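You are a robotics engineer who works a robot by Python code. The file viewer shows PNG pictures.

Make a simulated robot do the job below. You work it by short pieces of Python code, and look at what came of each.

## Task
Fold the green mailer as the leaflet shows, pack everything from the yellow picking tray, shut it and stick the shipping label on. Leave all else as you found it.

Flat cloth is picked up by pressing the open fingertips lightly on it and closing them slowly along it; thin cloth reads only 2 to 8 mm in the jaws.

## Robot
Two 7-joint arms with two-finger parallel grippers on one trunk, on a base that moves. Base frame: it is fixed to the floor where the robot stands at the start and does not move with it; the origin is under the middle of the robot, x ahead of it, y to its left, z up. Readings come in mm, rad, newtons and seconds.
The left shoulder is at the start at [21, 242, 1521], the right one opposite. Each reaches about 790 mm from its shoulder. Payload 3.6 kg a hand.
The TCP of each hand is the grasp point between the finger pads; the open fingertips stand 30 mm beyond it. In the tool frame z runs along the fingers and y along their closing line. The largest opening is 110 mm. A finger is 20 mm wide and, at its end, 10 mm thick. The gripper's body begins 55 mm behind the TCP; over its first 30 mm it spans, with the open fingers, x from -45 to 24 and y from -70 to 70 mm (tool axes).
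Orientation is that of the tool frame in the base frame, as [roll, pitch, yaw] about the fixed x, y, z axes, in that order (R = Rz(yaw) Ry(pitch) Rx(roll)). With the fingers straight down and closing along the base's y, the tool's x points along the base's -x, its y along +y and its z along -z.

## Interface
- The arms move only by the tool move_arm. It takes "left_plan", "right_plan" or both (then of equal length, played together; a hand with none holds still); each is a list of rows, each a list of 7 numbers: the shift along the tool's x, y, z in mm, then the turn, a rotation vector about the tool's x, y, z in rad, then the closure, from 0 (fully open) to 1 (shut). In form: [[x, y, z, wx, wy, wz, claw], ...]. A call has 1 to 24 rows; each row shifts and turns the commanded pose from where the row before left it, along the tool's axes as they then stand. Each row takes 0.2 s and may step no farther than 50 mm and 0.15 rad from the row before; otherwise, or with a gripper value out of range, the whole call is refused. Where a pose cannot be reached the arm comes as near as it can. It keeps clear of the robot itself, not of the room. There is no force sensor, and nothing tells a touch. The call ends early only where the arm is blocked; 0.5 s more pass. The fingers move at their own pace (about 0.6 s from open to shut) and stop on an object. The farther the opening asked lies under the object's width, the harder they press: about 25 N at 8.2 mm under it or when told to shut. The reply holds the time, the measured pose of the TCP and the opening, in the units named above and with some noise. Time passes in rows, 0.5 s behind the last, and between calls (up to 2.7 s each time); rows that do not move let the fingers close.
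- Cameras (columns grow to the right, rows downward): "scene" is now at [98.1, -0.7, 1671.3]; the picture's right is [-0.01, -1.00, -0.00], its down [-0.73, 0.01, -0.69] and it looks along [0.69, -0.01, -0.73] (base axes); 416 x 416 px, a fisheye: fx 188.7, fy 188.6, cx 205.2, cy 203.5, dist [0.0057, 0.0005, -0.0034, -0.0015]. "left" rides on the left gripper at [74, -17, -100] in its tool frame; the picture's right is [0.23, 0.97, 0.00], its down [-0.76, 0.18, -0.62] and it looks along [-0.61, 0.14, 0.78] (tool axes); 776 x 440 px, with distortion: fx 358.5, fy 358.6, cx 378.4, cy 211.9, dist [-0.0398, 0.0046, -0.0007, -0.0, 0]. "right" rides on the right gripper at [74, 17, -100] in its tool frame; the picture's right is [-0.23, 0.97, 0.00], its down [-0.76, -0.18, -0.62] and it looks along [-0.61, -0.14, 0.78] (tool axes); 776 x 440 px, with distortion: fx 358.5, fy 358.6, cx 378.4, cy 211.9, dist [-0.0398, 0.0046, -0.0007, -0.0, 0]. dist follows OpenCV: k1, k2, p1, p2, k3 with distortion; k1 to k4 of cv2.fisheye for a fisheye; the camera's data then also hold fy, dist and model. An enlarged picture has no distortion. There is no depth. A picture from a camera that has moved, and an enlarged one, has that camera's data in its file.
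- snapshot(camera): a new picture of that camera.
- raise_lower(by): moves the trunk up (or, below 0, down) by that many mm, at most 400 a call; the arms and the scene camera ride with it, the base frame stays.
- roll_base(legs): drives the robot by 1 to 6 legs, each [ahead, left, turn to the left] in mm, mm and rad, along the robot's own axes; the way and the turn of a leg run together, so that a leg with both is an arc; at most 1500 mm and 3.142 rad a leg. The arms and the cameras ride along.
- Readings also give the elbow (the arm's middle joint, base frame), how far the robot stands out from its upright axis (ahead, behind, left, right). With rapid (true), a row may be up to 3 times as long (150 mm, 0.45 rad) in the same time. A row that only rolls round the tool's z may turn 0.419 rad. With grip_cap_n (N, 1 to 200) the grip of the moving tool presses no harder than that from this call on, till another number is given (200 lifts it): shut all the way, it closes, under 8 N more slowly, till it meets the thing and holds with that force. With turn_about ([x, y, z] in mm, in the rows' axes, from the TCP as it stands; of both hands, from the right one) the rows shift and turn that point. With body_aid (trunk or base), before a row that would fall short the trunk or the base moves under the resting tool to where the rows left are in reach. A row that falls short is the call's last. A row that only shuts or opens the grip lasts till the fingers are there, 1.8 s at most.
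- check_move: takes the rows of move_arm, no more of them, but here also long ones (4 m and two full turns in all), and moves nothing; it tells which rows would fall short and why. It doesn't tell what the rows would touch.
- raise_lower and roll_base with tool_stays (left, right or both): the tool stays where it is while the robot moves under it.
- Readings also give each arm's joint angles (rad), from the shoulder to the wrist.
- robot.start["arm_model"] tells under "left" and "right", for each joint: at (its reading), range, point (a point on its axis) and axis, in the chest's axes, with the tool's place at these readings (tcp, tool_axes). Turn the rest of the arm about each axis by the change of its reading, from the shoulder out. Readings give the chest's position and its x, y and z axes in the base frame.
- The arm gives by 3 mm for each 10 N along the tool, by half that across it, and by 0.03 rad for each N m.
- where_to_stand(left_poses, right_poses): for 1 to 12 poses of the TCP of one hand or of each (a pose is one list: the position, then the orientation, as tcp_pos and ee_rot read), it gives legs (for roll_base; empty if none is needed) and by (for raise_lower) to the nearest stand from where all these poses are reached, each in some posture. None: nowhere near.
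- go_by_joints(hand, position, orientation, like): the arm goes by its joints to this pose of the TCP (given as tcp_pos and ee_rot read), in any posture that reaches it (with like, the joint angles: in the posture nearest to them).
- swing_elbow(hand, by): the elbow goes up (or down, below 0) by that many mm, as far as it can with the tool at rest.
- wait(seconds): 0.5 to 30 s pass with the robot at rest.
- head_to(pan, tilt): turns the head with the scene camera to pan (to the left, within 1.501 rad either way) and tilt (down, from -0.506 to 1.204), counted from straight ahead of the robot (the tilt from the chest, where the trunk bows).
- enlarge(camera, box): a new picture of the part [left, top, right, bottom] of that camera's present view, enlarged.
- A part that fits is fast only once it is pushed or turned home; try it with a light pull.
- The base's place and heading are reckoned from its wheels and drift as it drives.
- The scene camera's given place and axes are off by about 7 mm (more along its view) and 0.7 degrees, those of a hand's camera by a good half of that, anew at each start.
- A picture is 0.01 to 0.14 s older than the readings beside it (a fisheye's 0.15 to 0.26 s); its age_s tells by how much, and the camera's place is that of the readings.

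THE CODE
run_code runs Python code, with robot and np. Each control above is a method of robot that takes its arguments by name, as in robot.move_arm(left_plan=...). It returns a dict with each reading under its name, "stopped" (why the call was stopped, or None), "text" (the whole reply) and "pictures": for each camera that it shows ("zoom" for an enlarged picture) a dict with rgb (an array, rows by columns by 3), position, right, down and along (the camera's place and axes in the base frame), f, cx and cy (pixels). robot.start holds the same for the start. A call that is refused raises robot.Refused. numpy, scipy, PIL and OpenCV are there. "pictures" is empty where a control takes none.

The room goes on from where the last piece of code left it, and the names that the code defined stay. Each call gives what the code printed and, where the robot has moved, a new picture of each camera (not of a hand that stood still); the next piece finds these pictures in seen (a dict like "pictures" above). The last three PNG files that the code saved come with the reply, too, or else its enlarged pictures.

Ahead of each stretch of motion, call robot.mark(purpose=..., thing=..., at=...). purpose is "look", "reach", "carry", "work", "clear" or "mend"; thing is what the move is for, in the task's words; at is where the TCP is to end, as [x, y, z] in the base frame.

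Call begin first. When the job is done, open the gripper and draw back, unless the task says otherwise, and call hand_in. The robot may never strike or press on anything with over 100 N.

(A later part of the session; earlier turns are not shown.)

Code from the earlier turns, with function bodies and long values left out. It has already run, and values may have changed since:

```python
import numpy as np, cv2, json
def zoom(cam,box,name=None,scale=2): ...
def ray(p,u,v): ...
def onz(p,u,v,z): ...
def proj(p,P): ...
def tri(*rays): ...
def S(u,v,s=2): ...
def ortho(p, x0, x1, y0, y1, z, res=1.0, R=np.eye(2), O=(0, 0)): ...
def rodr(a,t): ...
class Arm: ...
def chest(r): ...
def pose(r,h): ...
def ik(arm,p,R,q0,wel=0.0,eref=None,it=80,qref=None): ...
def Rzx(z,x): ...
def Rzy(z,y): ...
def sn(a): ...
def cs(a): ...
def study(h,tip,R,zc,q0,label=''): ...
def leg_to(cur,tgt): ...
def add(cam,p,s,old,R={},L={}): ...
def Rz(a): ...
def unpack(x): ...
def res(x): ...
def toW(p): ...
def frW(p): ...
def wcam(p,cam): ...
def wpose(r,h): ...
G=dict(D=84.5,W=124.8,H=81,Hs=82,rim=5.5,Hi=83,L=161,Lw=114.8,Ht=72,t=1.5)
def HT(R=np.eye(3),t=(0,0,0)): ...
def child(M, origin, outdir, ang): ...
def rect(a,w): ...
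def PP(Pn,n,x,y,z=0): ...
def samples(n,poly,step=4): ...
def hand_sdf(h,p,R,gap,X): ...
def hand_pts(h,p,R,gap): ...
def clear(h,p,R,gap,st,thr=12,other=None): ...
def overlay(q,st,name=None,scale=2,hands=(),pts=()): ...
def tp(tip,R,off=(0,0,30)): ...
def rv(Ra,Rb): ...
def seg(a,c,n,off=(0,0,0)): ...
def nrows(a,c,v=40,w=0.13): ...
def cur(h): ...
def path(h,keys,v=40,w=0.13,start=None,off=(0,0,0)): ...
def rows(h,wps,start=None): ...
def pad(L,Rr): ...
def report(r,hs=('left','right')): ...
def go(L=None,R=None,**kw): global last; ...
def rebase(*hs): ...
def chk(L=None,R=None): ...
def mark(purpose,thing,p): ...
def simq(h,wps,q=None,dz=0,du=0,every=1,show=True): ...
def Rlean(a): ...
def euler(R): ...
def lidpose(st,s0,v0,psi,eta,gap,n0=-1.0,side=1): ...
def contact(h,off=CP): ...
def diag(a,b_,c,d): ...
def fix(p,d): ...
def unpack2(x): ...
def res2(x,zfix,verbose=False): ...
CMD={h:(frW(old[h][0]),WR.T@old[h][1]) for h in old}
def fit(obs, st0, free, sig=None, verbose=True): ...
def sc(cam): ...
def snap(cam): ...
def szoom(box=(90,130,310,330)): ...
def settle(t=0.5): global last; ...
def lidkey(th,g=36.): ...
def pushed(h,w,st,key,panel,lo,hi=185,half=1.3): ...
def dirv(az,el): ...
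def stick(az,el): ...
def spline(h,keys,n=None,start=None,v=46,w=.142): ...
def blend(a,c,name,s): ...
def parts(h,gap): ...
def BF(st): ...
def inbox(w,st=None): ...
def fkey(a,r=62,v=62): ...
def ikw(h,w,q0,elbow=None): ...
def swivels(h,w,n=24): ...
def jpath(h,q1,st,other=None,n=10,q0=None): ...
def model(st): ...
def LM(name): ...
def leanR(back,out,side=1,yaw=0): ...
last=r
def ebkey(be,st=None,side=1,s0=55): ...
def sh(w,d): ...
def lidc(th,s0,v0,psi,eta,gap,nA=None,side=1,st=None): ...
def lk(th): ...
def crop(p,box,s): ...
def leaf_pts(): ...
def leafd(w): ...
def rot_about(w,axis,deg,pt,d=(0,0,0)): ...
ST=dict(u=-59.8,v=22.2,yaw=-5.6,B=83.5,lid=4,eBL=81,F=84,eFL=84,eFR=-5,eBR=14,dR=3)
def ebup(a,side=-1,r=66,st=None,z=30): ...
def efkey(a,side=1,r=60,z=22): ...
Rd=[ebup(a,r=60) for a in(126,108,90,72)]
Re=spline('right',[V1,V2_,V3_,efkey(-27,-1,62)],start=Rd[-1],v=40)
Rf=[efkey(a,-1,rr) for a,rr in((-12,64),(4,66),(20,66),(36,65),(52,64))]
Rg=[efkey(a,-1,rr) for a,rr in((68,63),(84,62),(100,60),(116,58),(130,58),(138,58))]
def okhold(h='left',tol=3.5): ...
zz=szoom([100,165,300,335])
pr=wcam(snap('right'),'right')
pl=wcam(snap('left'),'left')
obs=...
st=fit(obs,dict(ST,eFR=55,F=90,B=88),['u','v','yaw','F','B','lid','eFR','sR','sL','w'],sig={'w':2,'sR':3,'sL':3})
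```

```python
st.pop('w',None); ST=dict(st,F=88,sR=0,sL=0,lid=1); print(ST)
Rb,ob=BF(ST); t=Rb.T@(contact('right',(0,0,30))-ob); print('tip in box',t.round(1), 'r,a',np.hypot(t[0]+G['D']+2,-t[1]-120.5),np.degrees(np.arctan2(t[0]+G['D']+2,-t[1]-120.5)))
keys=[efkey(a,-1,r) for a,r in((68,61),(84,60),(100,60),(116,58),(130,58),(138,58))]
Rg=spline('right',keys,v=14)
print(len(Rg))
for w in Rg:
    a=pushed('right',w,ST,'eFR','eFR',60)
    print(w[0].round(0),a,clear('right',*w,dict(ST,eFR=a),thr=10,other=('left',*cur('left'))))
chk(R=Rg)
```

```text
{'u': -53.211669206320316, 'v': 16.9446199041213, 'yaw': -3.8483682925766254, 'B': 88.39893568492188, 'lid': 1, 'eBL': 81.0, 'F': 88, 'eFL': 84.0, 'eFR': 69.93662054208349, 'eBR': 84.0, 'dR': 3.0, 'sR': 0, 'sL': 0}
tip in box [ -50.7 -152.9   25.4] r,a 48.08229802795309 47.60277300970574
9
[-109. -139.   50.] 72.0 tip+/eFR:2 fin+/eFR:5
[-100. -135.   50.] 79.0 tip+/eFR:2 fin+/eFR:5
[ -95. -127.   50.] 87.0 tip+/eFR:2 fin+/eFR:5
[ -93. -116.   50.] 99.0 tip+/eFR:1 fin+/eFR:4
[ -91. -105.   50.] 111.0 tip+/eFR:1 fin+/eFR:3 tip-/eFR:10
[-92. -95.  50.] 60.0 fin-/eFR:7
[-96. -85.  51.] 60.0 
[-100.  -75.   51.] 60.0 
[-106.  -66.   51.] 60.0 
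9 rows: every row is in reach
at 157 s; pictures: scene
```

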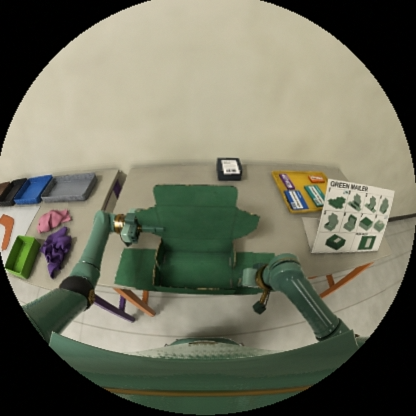

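```python
mark('work','front right ear of the green mailer',Rg[-1][0])
r=go(R=Rg[:5])
print(okhold(),okhold('right',5))
if okhold() and okhold('right',5):
    r=go(R=Rg[5:])
zz=szoom([100,165,300,335]); overlay(zz,dict(ST,eFR=154),'a.png',2.4)
pr=wcam(snap('right'),'right'); overlay(pr,dict(ST,eFR=154),'b.png',1.6)
```

```text
t 158.3 stopped: None | []
 left: tcp [ 43.  141.7 137.1] err [-0.5  0.6 -0.8] rot [-13.  -7.  17.] gap 2.6 q [0.597, 0.211, -0.051, 0.901, 2.443, -2.112, -0.993] elbow [-223.  306.  217.]
 right: tcp [ -90.1 -105.1   52.7] err [1.  0.  2.3] rot [-4.  4.  3.] gap 0.1 q [0.206, 0.304, -0.548, 1.948, 1.148, -1.951, 1.368] elbow [-349. -319.  174.]
True True
t 159.4 stopped: None | []
 left: tcp [ 42.8 141.6 137.1] err [-0.7  0.5 -0.8] rot [-11.  -5.  15.] gap 2.6 q [0.599, 0.209, -0.051, 0.895, 2.445, -2.115, -0.993] elbow [-224.  304.  217.]
 right: tcp [-106.1  -65.8   51.4] err [0.2 0.6 0.9] rot [-1.  0. -3.] gap 0.1 q [0.234, 0.209, -0.6, 1.894, 1.206, -2.066, 1.47] elbow [-340. -290.  170.]
at 159 s; pictures: scene, right, a.png, b.png
```

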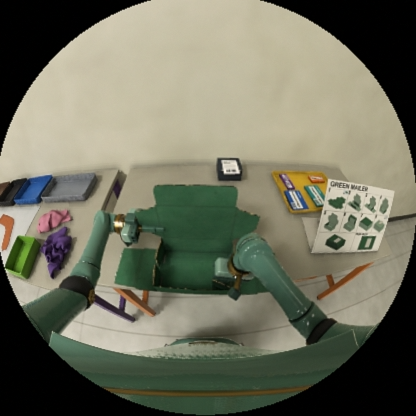

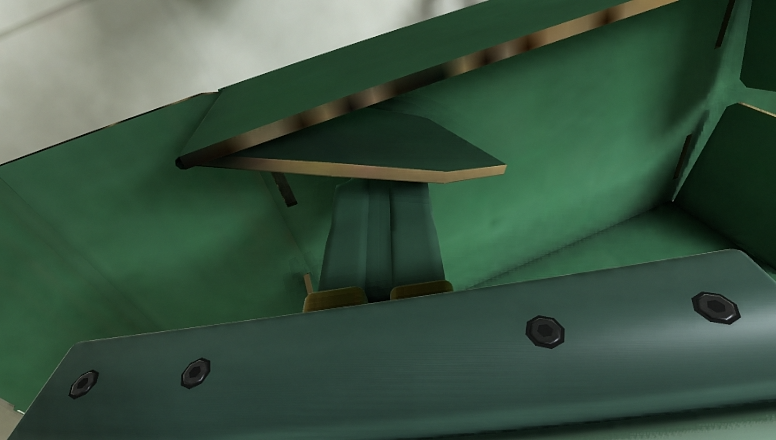

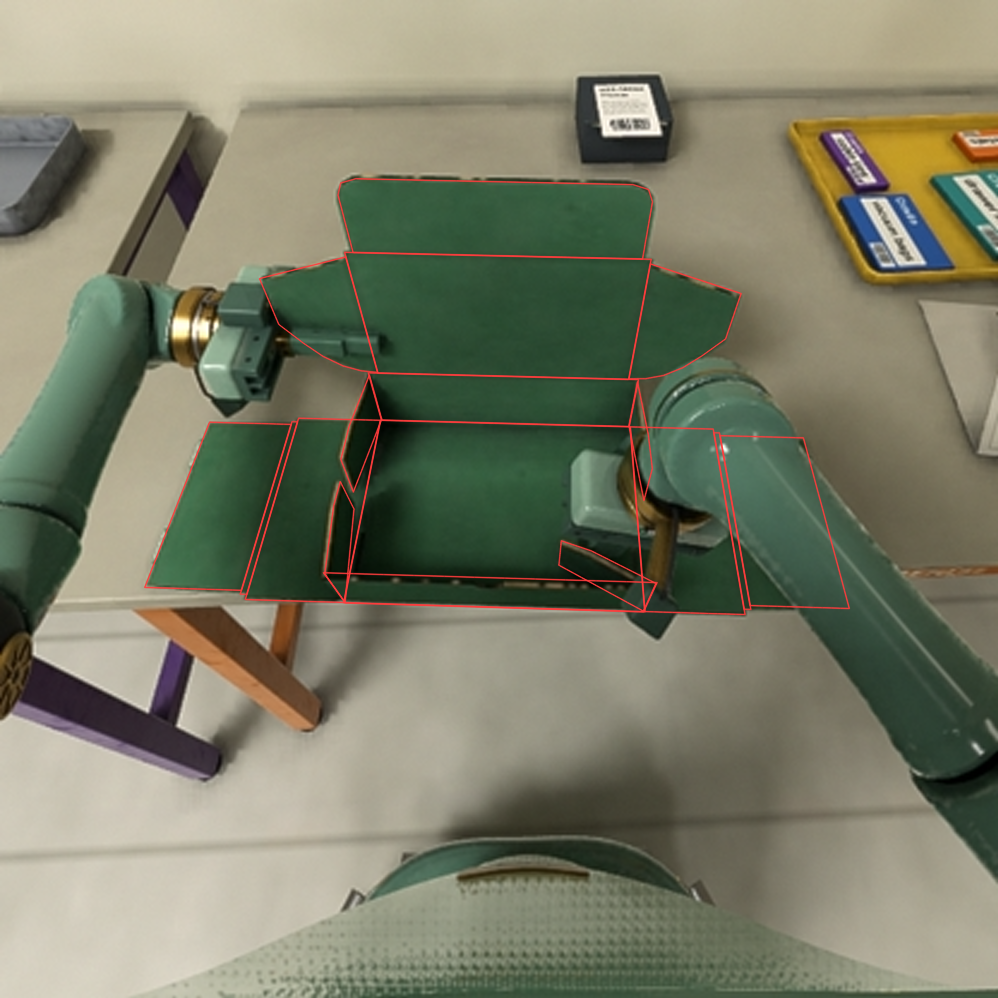

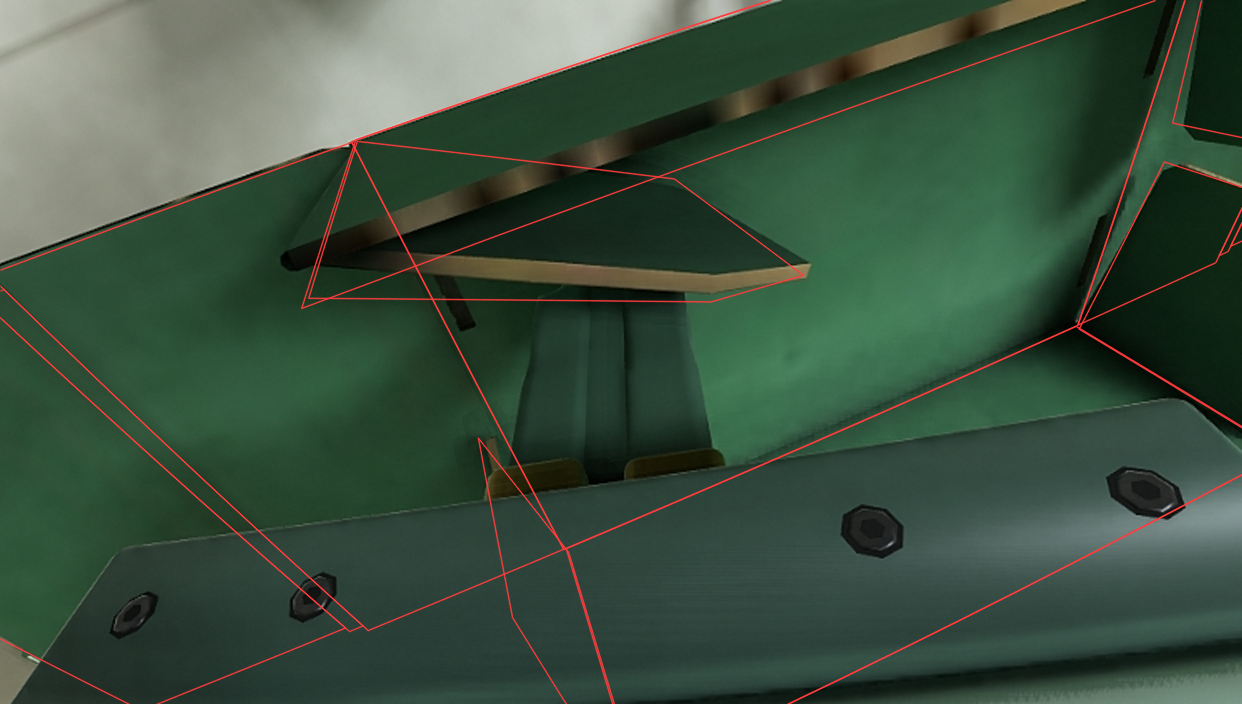

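```python
def Rside(k,sig,beta,rho):
    z0=np.array([0,-k*cs(sig),-sn(sig)]); x0=np.array([0,-k*sn(sig),cs(sig)]); U=np.array([1.,0,0])
    z=z0*cs(beta)+U*sn(beta); e=-U*cs(beta)+z0*sn(beta); x=x0*cs(rho)+e*sn(rho)
    return np.c_[x,np.cross(z,x),z]
def yz(k,u,y,z): return np.array([u,k*(G['W']-y),z+G['t']])
def wingkey(k,th,u,sig,beta,rho,r=142,extra=0,st=None,gap=0.):
    "closed finger under the wing standing at th: ramp contact at the wing's end, or tip contact"
    R=Rside(k,sig,beta,rho); n=np.array([0,k*sn(th),-cs(th)]); d=np.array([0,k*cs(th),sn(th)])
    H=yz(k,0,0,0); lo,hi=0,60
    M,poly=model({'s'+'RL'[k>0]:th})['i'+'RL'[k>0]]; X=(np.array([(x,y,0,1) for x in np.arange(0,81.6,1.63) for y in np.arange(-77,77.1,2)])@M.T)[:,:3]
    for h in np.arange(50,-1,-.25):
        w=(*tp(H+[u,0,0]+r*d+h*n,R),gap)
        D=hand_sdf('left' if k>0 else 'right',*w,X)
        if min(v.min() for kk,v in D.items() if kk[:3] in('tip','fin'))<=1.3: break
    return inbox((*tp(H+[u,0,0]+r*d+(h+extra)*n,R),gap),st)
oth=('left',*cur('left'))
ST['F']=84; ST['eFR']=84
hook=wingkey(-1,0,-70,48,12,0,r=150,extra=5)
K=[hook]+[wingkey(-1,*a) for a in((12,-68,47,12,0,150),(28,-66,46,12,12,146),(45,-62,46,12,35,143),(62,-56,54,13,60,143),(78,-50,62,14,80,143))]
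for w,th in zip(K,(0,12,28,45,62,78)):
    print(th,w[0].round(0),(w[0]+30*w[1][:,2]).round(0),clear('right',*w,dict(ST,sR=th),thr=14,other=oth),leafd(w))
simq('right',spline('right',[efkey(90,-1,60),efkey(50,-1,60)]+K),every=2)
```

```text
0 [-149. -271.  -20.] [-141. -252.  -42.] fin+/iR:4 fin-/iR:5 tip+/TABLE:11 fin+/TABLE:13 tip+/iR:14 body/TABLE:14 ('body', 135)
12 [-147. -274.   27.] [-140. -255.    6.] fin+/iR:1 fin-/iR:1 tip+/iR:2 tip-/iR:3 tip+/TABLE:10 ('body', 148)
28 [-144. -261.   73.] [-137. -241.   52.] tip+/iR:1 fin+/iR:1 fin-/iR:3 tip-/iR:3 ('body', 177)
45 [-139. -235.  113.] [-131. -215.   92.] tip+/iR:1 fin+/iR:3 fin-/iR:7 tip-/iR:7 ('boss', 214)
62 [-131. -200.  145.] [-123. -183.  121.] tip+/iR:1 fin+/iR:4 tip-/iR:9 fin-/iR:13 ('boss', 250)
78 [-122. -159.  164.] [-114. -146.  139.] tip+/iR:2 fin+/iR:5 tip-/iR:11 ('body', 276)
0 [0.18, 0.3, -0.53, 1.95, 1.12, -1.92, 1.34] elbow [-355. -319.  172.] wrist [-117. -166.  230.] 
2 [-0.02, 0.45, -0.39, 2.1, 1.06, -1.73, 1.31] elbow [-413. -363.  183.] wrist [-161. -226.  223.] 
4 [-0.09, 0.48, -0.26, 2.06, 1.19, -1.67, 1.41] elbow [-434. -376.  190.] wrist [-165. -269.  210.] 
6 [-0.16, 0.49, -0.15, 1.99, 1.3, -1.61, 1.49] elbow [-450. -380.  194.] wrist [-170. -307.  189.] 
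8 [-0.2, 0.47, -0.06, 1.9, 1.4, -1.55, 1.57] elbow [-461. -378.  195.] wrist [-175. -338.  166.] 
10 [-0.22, 0.45, 0.0, 1.81, 1.49, -1.5, 1.67] elbow [-467. -374.  194.] wrist [-183. -364.  143.] 
12 [-0.23, 0.43, 0.06, 1.73, 1.57, -1.47, 1.79] elbow [-472. -370.  193.] wrist [-191. -384.  125.] 
14 [-0.27, 0.48, 0.1, 1.82, 1.67, -1.49, 1.99] elbow [-480. -384.  202.] wrist [-196. -397.  152.] 
16 [-0.29, 0.55, 0.12, 2.02, 1.72, -1.54, 1.97] elbow [-481. -403.  213.] wrist [-192. -385.  212.] 
18 [-0.26, 0.56, 0.1, 2.12, 1.71, -1.58, 1.83] elbow [-473. -406.  213.] wrist [-188. -366.  240.] 
20 [-0.2, 0.58, 0.03, 2.22, 1.64, -1.63, 1.74] elbow [-459. -409.  212.] wrist [-183. -340.  268.] 
22 [-0.13, 0.59, -0.07, 2.31, 1.53, -1.7, 1.68] elbow [-438. -410.  210.] wrist [-181. -307.  293.] 
24 [0.02, 0.6, -0.24, 2.37, 1.45, -1.83, 1.68] elbow [-402. -408.  207.] wrist [-176. -265.  317.] 
25 [0.1, 0.58, -0.34, 2.39, 1.41, -1.9, 1.68] elbow [-382. -403.  205.] wrist [-174. -242.  327.]
at 159 s; pictures: none, as the robot has not moved
```

```python
hook=wingkey(-1,0,-71,48,12,0,r=154,extra=6)
def tk(k,tip,sig,beta,rho,gap=0.,st=None): return inbox((*tp(tip,Rside(k,sig,beta,rho)),gap),st)
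Rb,ob=BF(ST); print(Rb.T@(hook[0]+30*hook[1][:,2]-ob))
outA=spline('right',[efkey(118,-1,58),efkey(95,-1,60),efkey(70,-1,60),efkey(48,-1,64,24)],v=30)
keys=[tk(-1,(-72,-225,30),62,13,55),tk(-1,(-98,-280,14),52,12,15),tk(-1,(-96,-290,-24),48,12,2),hook]
outB=spline('right',keys,start=outA[-1],v=40,w=.148)
print(len(outA),len(outB))
prev=outA[-1]
for w in outB:
    for x in (seg(prev,w,2)):
        print((Rb.T@(x[0]+30*x[1][:,2]-ob)).round(0),clear('right',*x,ST,thr=14,other=oth))
    prev=w
chk(R=outA+outB)
```

```text
[ -71.  -278.2  -38.8]
4 13
[ -43. -170.   25.] 
[ -46. -177.   26.] 
[ -50. -183.   27.] 
[ -54. -190.   28.] 
[ -57. -196.   28.] 
[ -61. -202.   29.] 
[ -64. -208.   29.] 
[ -67. -214.   29.] 
[ -70. -220.   30.] 
[ -72. -226.   30.] 
[ -76. -231.   30.] 
[ -79. -237.   30.] 
[ -82. -243.   29.] 
[ -85. -248.   28.] 
[ -88. -253.   27.] 
[ -91. -259.   25.] 
[ -94. -264.   24.] 
[ -96. -268.   22.] 
[ -97. -273.   19.] 
[ -98. -277.   17.] 
[ -98. -280.   12.] tip+/iR:12
[ -98. -284.    7.] tip+/iR:9
[ -97. -287.   -6.] tip+/iR:11
[ -96. -290.  -18.] tip+/iR:13
[ -84. -284.  -28.] fin+/iR:3 tip+/iR:4 tip-/iR:13 fin-/iR:13
[ -71. -278.  -39.] fin+/iR:5 fin-/iR:6 tip+/iR:10 tip-/iR:12 tip+/TABLE:13
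17 rows: every row is in reach
at 159 s; pictures: scene
```

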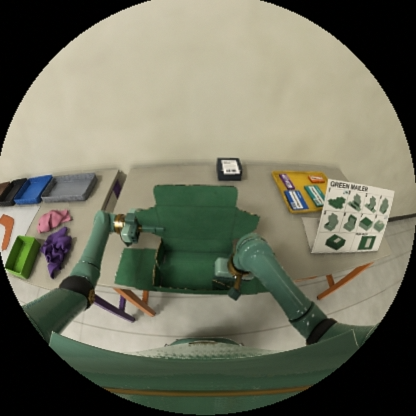

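```python
keys=[tk(-1,(-72,-225,30),62,13,55),tk(-1,(-99,-280,14),52,12,15),tk(-1,(-97,-290,-30),48,12,2)]
outB=spline('right',keys,start=outA[-1],v=40,w=.148); outB+=seg(outB[-1],hook,2)
print([clear('right',*x,ST,thr=10) for x in outB[-4:]])
robot.wait(seconds=2.5)
mark('clear','front right ear of the green mailer',outA[-1][0]); go(R=outA)
mark('reach','right side wall of the green mailer',hook[0]); go(R=outB)
zz=szoom([100,165,300,335]); overlay(zz,ST,'a.png',2.4)
pr=wcam(snap('right'),'right'); overlay(pr,ST,'b.png',1.6)
```

```text
['', '', 'fin+/iR:6 tip+/iR:8', 'fin+/iR:5 fin-/iR:6']
t 163.2 stopped: None | []
 left: tcp [ 42.7 141.5 137. ] err [-0.8  0.5 -0.9] rot [-11.  -4.  15.] gap 2.6 q [0.597, 0.209, -0.051, 0.897, 2.443, -2.114, -0.993] elbow [-221.  305.  215.]
 right: tcp [-111.4 -150.9   50.2] err [-1.1  1.  -1.6] rot [-4. -5.  3.] gap 0.1 q [0.03, 0.435, -0.471, 2.1, 0.991, -1.74, 1.246] elbow [-400. -361.  180.]
t 166.4 stopped: None | []
 left: tcp [ 42.8 141.4 137. ] err [-0.7  0.3 -0.9] rot [-12.  -4.  14.] gap 2.6 q [0.597, 0.209, -0.051, 0.899, 2.445, -2.114, -0.991] elbow [-221.  305.  215.]
 right: tcp [-151.6 -274.2  -14.6] err [-1.3  0.9  2.3] rot [-2. -1.  3.] gap 0.1 q [-0.26, 0.459, 0.079, 1.731, 1.634, -1.433, 1.899] elbow [-477. -376.  196.]
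at 166 s; pictures: scene, right, a.png, b.png
```

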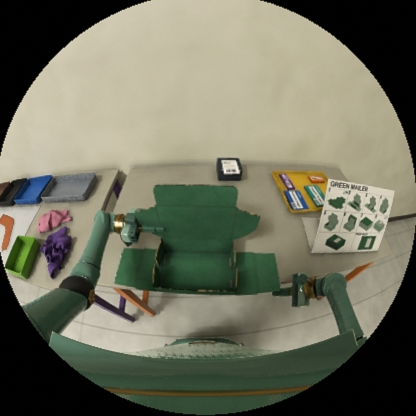

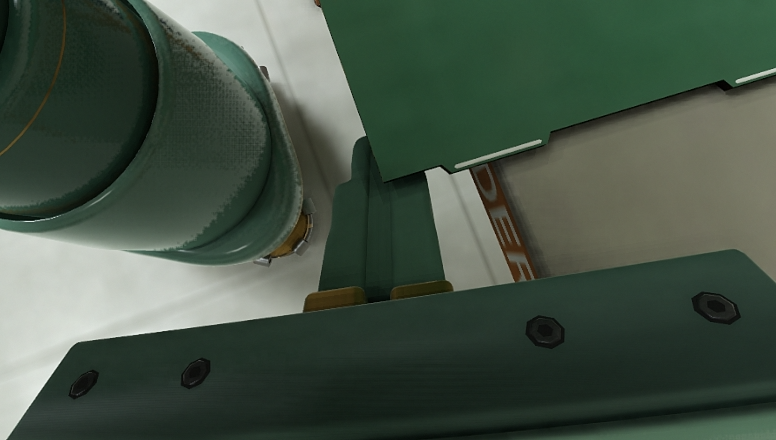

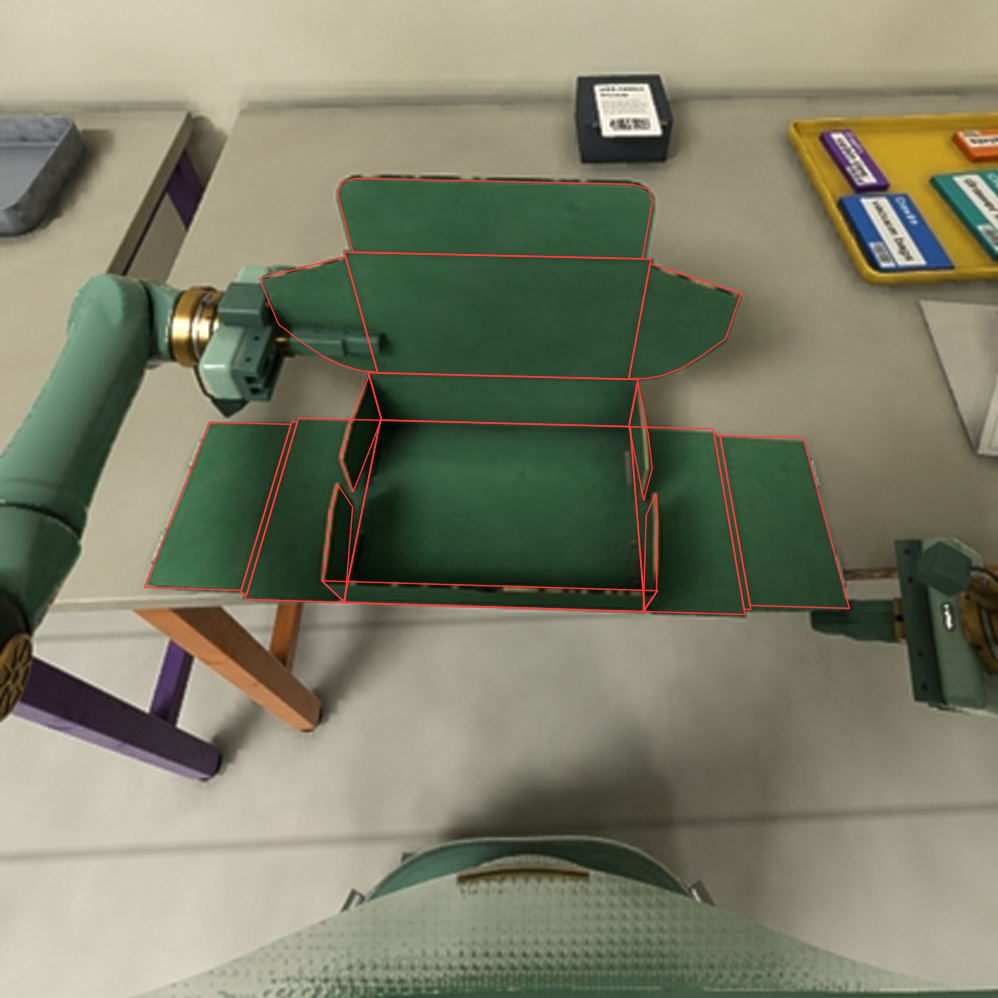

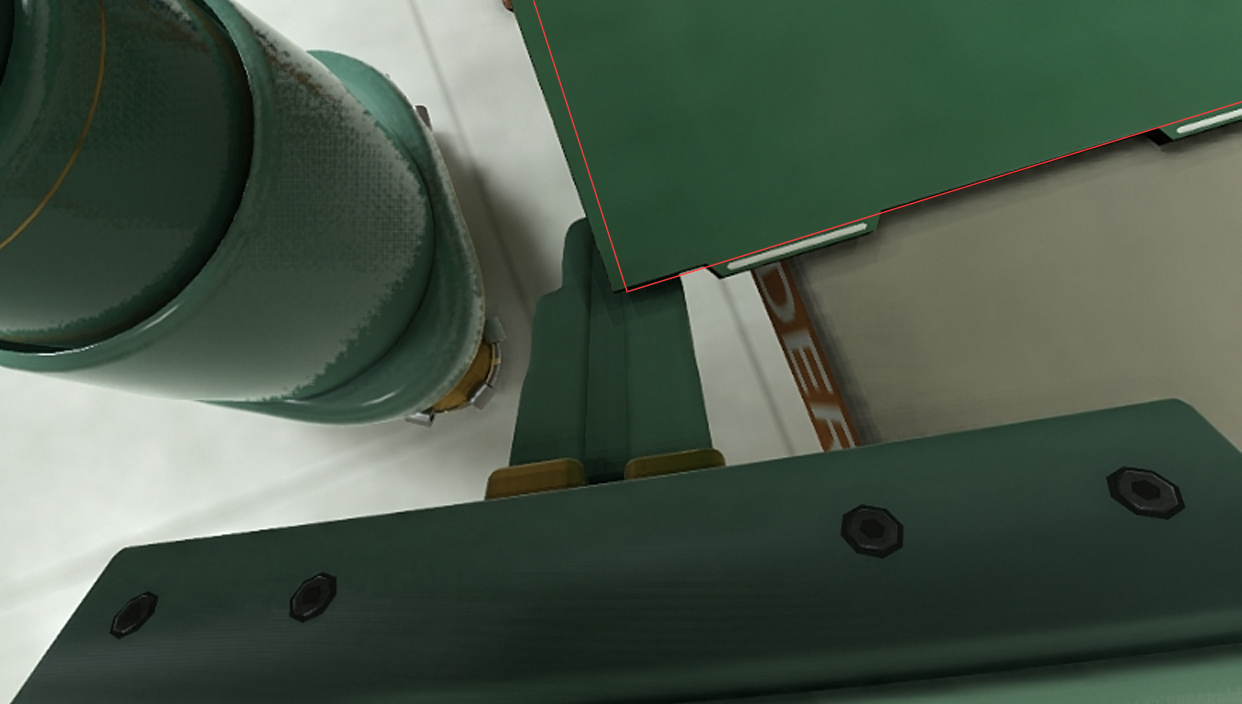

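```python
ST['F']=85
K=[wingkey(-1,*a) for a in((3,-66,48,12,0,153),(14,-64,47,12,0,150),(29,-62,46,12,12,147),(44,-59,46,12,33,145),(56,-56,51,13,52,144))]
W1=spline('right',K,v=26)
print(len(W1))
for w in W1: print(w[0].round(0),clear('right',*w,dict(ST,sR=89),thr=12))
mark('work','right side wall of the green mailer',W1[-1][0]); go(R=W1)
zz=szoom([100,165,300,335]); overlay(zz,dict(ST,sR=56),'a.png',2.4)
pr=wcam(snap('right'),'right'); overlay(pr,dict(ST,sR=56),'b.png',1.6)
```

```text
14
[-145. -276.    8.] tip+/TABLE:7 fin+/TABLE:10
[-143. -274.   33.] tip+/TABLE:9
[-142. -270.   52.] 
[-141. -265.   68.] 
[-140. -259.   79.] 
[-139. -254.   89.] 
[-138. -250.   97.] 
[-137. -245.  103.] 
[-136. -240.  110.] 
[-135. -235.  116.] 
[-134. -230.  121.] 
[-133. -224.  127.] 
[-132. -219.  131.] 
[-132. -214.  135.] 
t 169.8 stopped: None | []
 left: tcp [ 42.7 141.4 137.1] err [-0.8  0.4 -0.8] rot [-14.  -5.  13.] gap 2.6 q [0.599, 0.211, -0.052, 0.899, 2.445, -2.115, -0.991] elbow [-221.  307.  219.]
 right: tcp [-132.4 -213.4  135.3] err [-0.8  0.4  0.1] rot [-2. -0. -1.] gap 0.1 q [-0.173, 0.602, -0.009, 2.269, 1.585, -1.632, 1.709] elbow [-452. -415.  215.]
at 170 s; pictures: scene, right, a.png, b.png
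```

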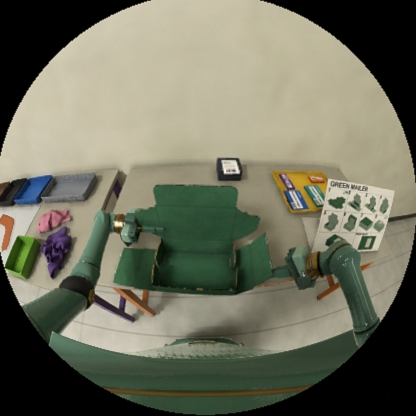

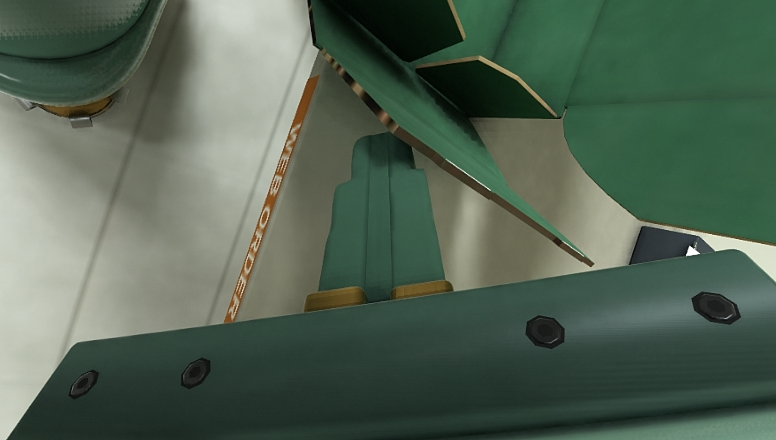

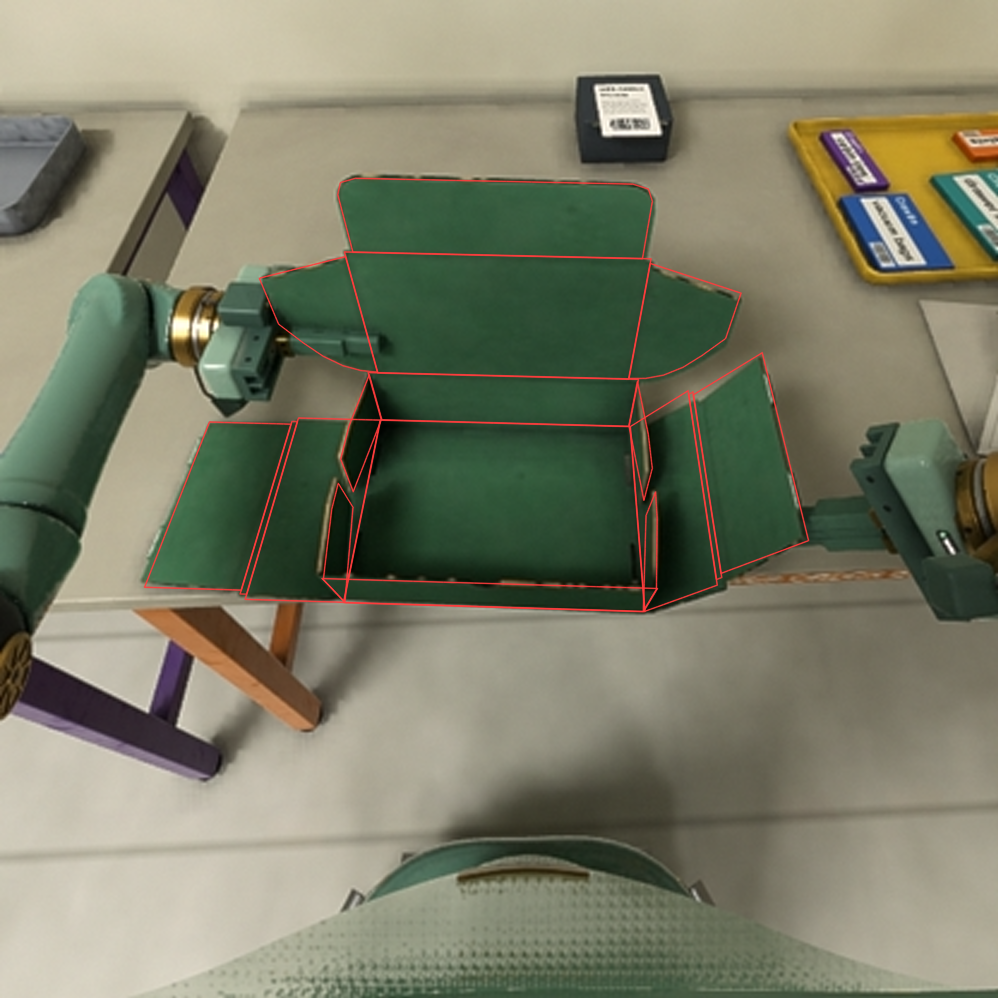

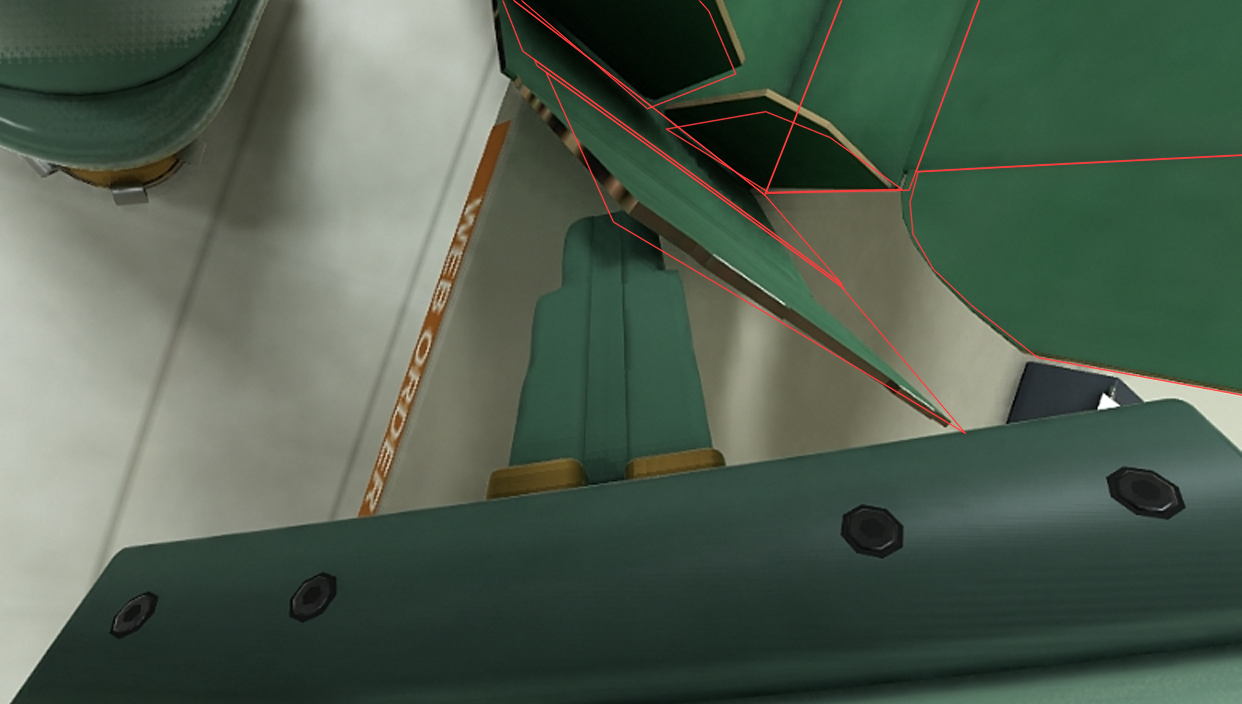

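```python
obs=[(zz,2.4,{'innFL':(146,584),'innBL':(207,424),'rimBL':(297,420),'rimFL':(243,597),'frontCL':(322,575),'frontCR':(654,588),'backCL':(368,373),'backCR':(637,381),'innBR':(762,356),'innFR':(806,543),'rimFR':(722,590),'lidCL':(345,255),'lidCR':(650,259)}),
     (pr,1.6,{'rimFR':(503,70),'innBR':(948,424),'dustAR':(1032,354),'backCR':(903,187),'eBchR':(766,92),'eBtipR':(668,108),'eFtipR':(742,62)})]
st=fit(obs,dict(ST,sR=53,iR=8),['u','v','yaw','F','B','lid','eFR','eBR','sR','iR','dR','w'],sig={'w':2,'dR':3})
overlay(pr,st,'b.png',1.6)
Rb,ob=BF(st); P=model(st)
for n in('dustAR','dustBR','innBR','rimBR','lidCR'): print(n,(Rb.T@(PP(P,*LM(n))-ob)).round(1))
```

```text
{'u': '-52.7+-0.4', 'v': '17.7+-0.3', 'yaw': '-4.2+-0.1', 'F': '86.4+-0.5', 'B': '91.5+-1.5', 'lid': '-3.3+-2.3', 'eFR': '89.2+-1.0', 'eBR': '83.9+-0.9', 'sR': '51.4+-0.6', 'iR': '8.6+-1.2', 'dR': '20.3+-1.0', 'w': '-4.0+-0.6'}
   {'innFL': (0, 1), 'innBL': (4, -2), 'rimBL': (0, -2), 'rimFL': (0, 1), 'frontCL': (0, 0), 'frontCR': (0, -1), 'backCL': (-1, 4), 'backCR': (1, 4), 'innBR': (-1, 1), 'innFR': (-1, 0), 'rimFR': (0, -1), 'lidCL': (0, 0), 'lidCR': (0, 3)}
   {'rimFR': (0, 0), 'innBR': (0, 2), 'dustAR': (82, 0), 'backCR': (-4, -1), 'eBchR': (19, 18), 'eBtipR': (32, 0), 'eFtipR': (-3, -1)}
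dustAR [  60.6 -183.3  205.2]
dustBR [  58.8 -183.3  147.7]
innBR [  76.5 -219.2  136.7]
rimBR [  84.  -176.6   63.2]
lidCR [  87.1 -114.4  237.4]
at 170 s; pictures: b.png
```

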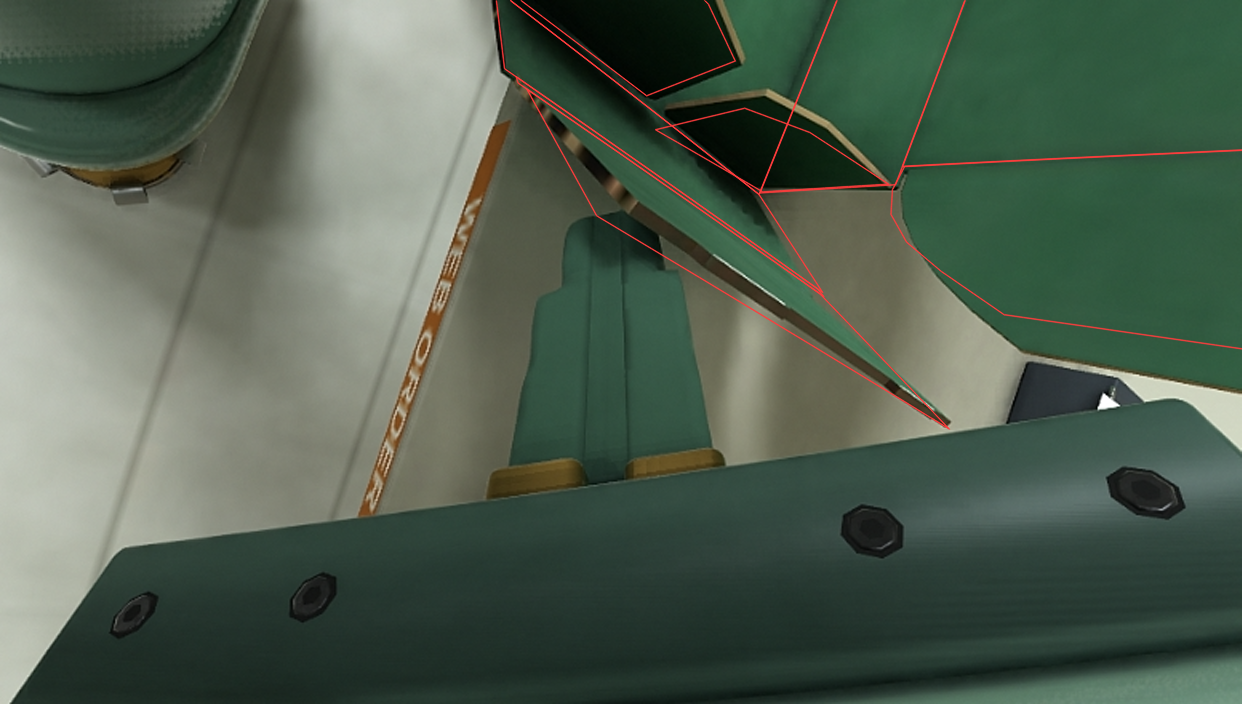

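```python
obs[1]=(pr,1.6,{'rimFR':(503,70),'innBR':(948,424),'dustBR':(1028,354),'backCR':(903,187),'eBchR':(829,127),'eBtipR':(766,92),'eBlowR':(668,108),'eFtipR':(742,62)})
st=fit(obs,dict(ST,sR=53,iR=8),['u','v','yaw','F','B','lid','eFR','eBR','sR','iR','dR','w'],sig={'w':2,'dR':3})
overlay(pr,st,'b.png',1.6)
Rb,ob=BF(st); P=model(st)
for n in('dustAR','dustBR','innBR','rimBR','lidCR','backCR'): print(n,(Rb.T@(PP(P,*LM(n))-ob)).round(1))
```

```text
{'u': '-53.3+-0.5', 'v': '17.9+-0.3', 'yaw': '-4.1+-0.1', 'F': '86.6+-0.6', 'B': '88.1+-0.4', 'lid': '1.1+-0.8', 'eFR': '88.8+-1.0', 'eBR': '89.5+-0.7', 'sR': '51.2+-0.6', 'iR': '8.8+-1.2', 'dR': '2.3+-1.5', 'w': '-2.9+-0.6'}
   {'innFL': (-1, 2), 'innBL': (3, -2), 'rimBL': (-1, -2), 'rimFL': (-1, 2), 'frontCL': (-1, 0), 'frontCR': (0, -1), 'backCL': (0, 0), 'backCR': (0, 0), 'innBR': (-1, 1), 'innFR': (0, 0), 'rimFR': (1, -1), 'lidCL': (0, -2), 'lidCR': (0, 1)}
   {'rimFR': (0, 0), 'innBR': (1, 2), 'dustBR': (-1, 1), 'backCR': (0, 1), 'eBchR': (0, -1), 'eBtipR': (0, 0), 'eBlowR': (1, 3), 'eFtipR': (-3, -1)}
dustAR [  85.7 -187.8  205.5]
dustBR [  84.9 -187.8  148.1]
innBR [  76.5 -219.5  137.5]
rimBR [  84.  -176.9   64. ]
lidCR [  89.1 -114.4  238.5]
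backCR [  86.9 -123.2   79.5]
at 170 s; pictures: b.png
```

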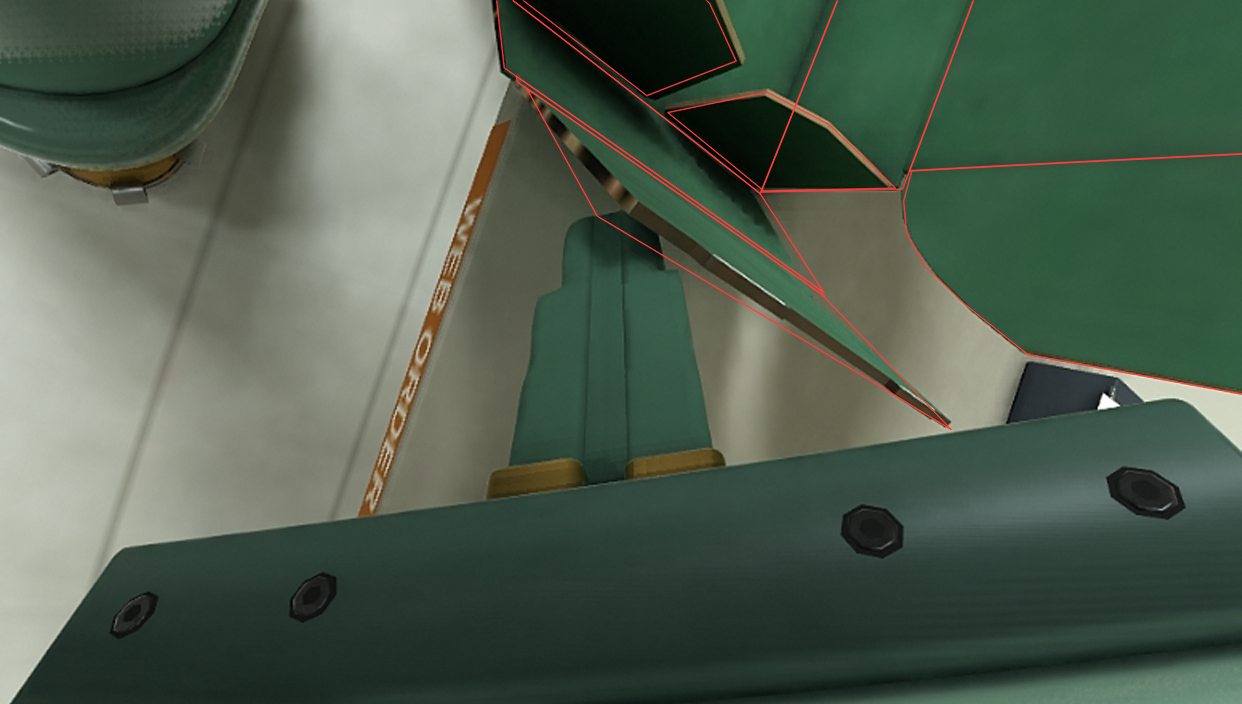

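```python
st.pop('w',None); ST=dict(st,eFR=90,eBR=90,sR=90,iR=0)
def rollkey(k,phi,u,sig,beta,gap=None,d=57,outm=None,st=None,s=90,box=False):
    "inner finger on the inner panel folded by phi; gap given, or chosen so that the outer finger stands outm off the outer wall"
    sd='RL'[k>0]; h_='left' if k>0 else 'right'; R=Rside(k,sig,beta,90); f='-' if k>0 else '+'
    M,poly=model({'s'+sd:s,'i'+sd:phi})['i'+sd]; X=(np.array([(x,y,0,1) for x in np.arange(0,81.6,1.63) for y in np.arange(-77,77.1,2)])@M.T)[:,:3]
    P0=(M@[d,0,0,1])[:3]; P0[0]=u; n=-M[:3,2]
    a=s+phi; n=np.array([0,k*sn(a),-cs(a)])
    g=gap or 40.
    for h in np.arange(40,-1,-.2):
        w=(*tp(P0+h*n,R,(0,-k*(g/2+5),30)),g); D=hand_sdf(h_,*w,X)
        if min(D['tip'+f].min(),D['fin'+f].min())<=1.3: break
    T=P0+h*n
    if gap is None:
        pad=T+k*5*R[:,1]; g=((G['W']-k*pad[1])+1.3+outm)/abs(R[1,1])
    else: g=gap
    w=(*tp(T,R,(0,-k*(g/2+5),30)),float(g))
    return w if box else inbox(w,st)
def showroll(k,w,phi,st=None):
    st=st or ST; Rb,ob=BF(st); sd='RL'[k>0]; h_='left' if k>0 else 'right'
    i=Rb.T@(w[0]+w[1]@[0,-k*w[2]/2,30]-ob); o=Rb.T@(w[0]+w[1]@[0,k*w[2]/2,30]-ob)
    print(phi,'gap %.0f'%w[2],'inner pad y %.0f z %.0f'%(G['W']-k*i[1],i[2]),'outer y %.0f z %.0f'%(G['W']-k*o[1],o[2]),'|',clear(h_,*w,dict(st,**{'i'+sd:phi}),thr=9,other=oth))
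K2=[wingkey(-1,*a) for a in((66,-52,56,14,64,144),(76,-44,61,15,76,144),(85,-14,66,15,86,144),(91,14,68,15,90,144))]
W2=spline('right',K2,v=24); print(len(W2))
RA=[(ph,rollkey(-1,ph,20,sg,15,gap=g)) for ph,sg,g in((18,68,14),(36,68,34),(54,68,54),(70,68,72),(84,69,76))]
RB=[(ph,rollkey(-1,ph,20,sg,15,outm=m)) for ph,sg,m in((96,70,5),(110,72,2),(125,76,1),(140,80,.5),(155,85,0),(168,88,0),(177,90,0))]
for ph,w in RA+RB: showroll(-1,w,ph)
simq('right',W2+[w for _,w in RA+RB],every=2)
```

```text
12
18 gap 14 inner pad y 8 z 143 outer y -5 z 138 | tip+/iR:2
36 gap 34 inner pad y 26 z 136 outer y -6 z 124 | tip+/iR:1
54 gap 54 inner pad y 41 z 124 outer y -9 z 104 | tip+/iR:1
70 gap 72 inner pad y 51 z 109 outer y -16 z 82 | tip+/iR:1
84 gap 76 inner pad y 55 z 96 outer y -16 z 69 | tip+/iR:1
96 gap 67 inner pad y 57 z 85 outer y -6 z 62 | tip+/iR:2 tip-/sR:6 tip-/eBR:7
110 gap 62 inner pad y 55 z 71 outer y -3 z 52 | tip+/iR:2 tip-/sR:3 tip-/eBR:4
125 gap 54 inner pad y 51 z 58 outer y -2 z 44 | tip+/iR:1 tip-/sR:2 tip-/eBR:3 fin-/sR:9
140 gap 44 inner pad y 42 z 45 outer y -2 z 37 | tip+/iR:1 tip-/sR:2 tip-/eBR:3 fin-/sR:6 fin-/eBR:8
155 gap 32 inner pad y 30 z 35 outer y -1 z 33 | tip-/sR:1 tip+/iR:2 tip-/eBR:3 fin-/sR:4 fin-/eBR:5 fin-/rR:6
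168 gap 20 inner pad y 19 z 30 outer y -1 z 29 | tip-/sR:1 tip+/iR:2 fin-/sR:2 tip-/eBR:3 fin-/rR:3 fin-/eBR:4 fin+/iR:6 fin-/iR:9
177 gap 11 inner pad y 10 z 27 outer y -1 z 27 | tip+/iR:1 fin-/rR:1 fin-/sR:1 tip-/sR:1 fin+/iR:3 tip-/eBR:3 fin-/eBR:3 fin+/rR:4 fin-/iR:7 fin+/eBR:8 tip+/eBR:8 tip-/iR:8
0 [-0.15, 0.6, -0.04, 2.29, 1.55, -1.65, 1.7] elbow [-444. -414.  212.] wrist [-182. -317.  287.] 
2 [-0.1, 0.6, -0.11, 2.34, 1.49, -1.7, 1.7] elbow [-430. -413.  210.] wrist [-181. -295.  300.] 
4 [-0.02, 0.6, -0.2, 2.37, 1.44, -1.77, 1.71] elbow [-412. -411.  208.] wrist [-179. -274.  312.] 
6 [0.06, 0.59, -0.29, 2.38, 1.39, -1.84, 1.71] elbow [-390. -406.  205.] wrist [-175. -252.  323.] 
8 [0.18, 0.57, -0.4, 2.35, 1.39, -1.94, 1.71] elbow [-358. -397.  205.] wrist [-160. -230.  332.] 
10 [0.33, 0.51, -0.5, 2.27, 1.39, -2.03, 1.69] elbow [-319. -381.  206.] wrist [-133. -205.  340.] 
12 [0.42, 0.43, -0.56, 2.15, 1.36, -2.05, 1.65] elbow [-292. -358.  205.] wrist [-105. -182.  338.] 
14 [0.38, 0.38, -0.59, 2.09, 1.24, -1.97, 1.56] elbow [-302. -343.  194.] wrist [-104. -167.  311.] 
16 [0.34, 0.36, -0.61, 2.02, 1.13, -1.87, 1.48] elbow [-313. -336.  188.] wrist [-103. -160.  281.] 
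18 [0.34, 0.33, -0.65, 1.96, 1.05, -1.86, 1.46] elbow [-313. -325.  184.] wrist [-102. -143.  264.] 
20 [0.36, 0.29, -0.72, 1.9, 0.97, -1.95, 1.51] elbow [-306. -312.  183.] wrist [-100. -120.  250.] 
22 [0.38, 0.26, -0.77, 1.85, 0.92, -2.06, 1.56] elbow [-300. -302.  183.] wrist [ -99. -102.  242.] 
23 [0.38, 0.26, -0.77, 1.84, 0.91, -2.09, 1.57] elbow [-299. -300.  183.] wrist [-99. -99. 240.]
at 170 s; pictures: none, as the robot has not moved
```

```python
mark('work','right side wall of the green mailer',W2[-1][0]); go(R=W2)
zz=szoom([100,165,300,335]); overlay(zz,dict(ST,sR=87,iR=9),'a.png',2.4)
pr=wcam(snap('right'),'right'); overlay(pr,dict(ST,sR=87,iR=9),'b.png',1.6)
```

```text
t 172.6 stopped: None | []
 left: tcp [ 43.  141.7 136.9] err [-0.5  0.6 -1. ] rot [-14.  -5.  15.] gap 2.6 q [0.599, 0.211, -0.051, 0.897, 2.445, -2.114, -0.991] elbow [-221.  307.  219.]
 right: tcp [ -58.4 -126.4  173. ] err [-0.9 -0.4  0.5] rot [-7.  2. -1.] gap 0.1 q [0.422, 0.469, -0.557, 2.197, 1.405, -2.08, 1.688] elbow [-292. -367.  207.]
at 173 s; pictures: scene, right, a.png, b.png
```

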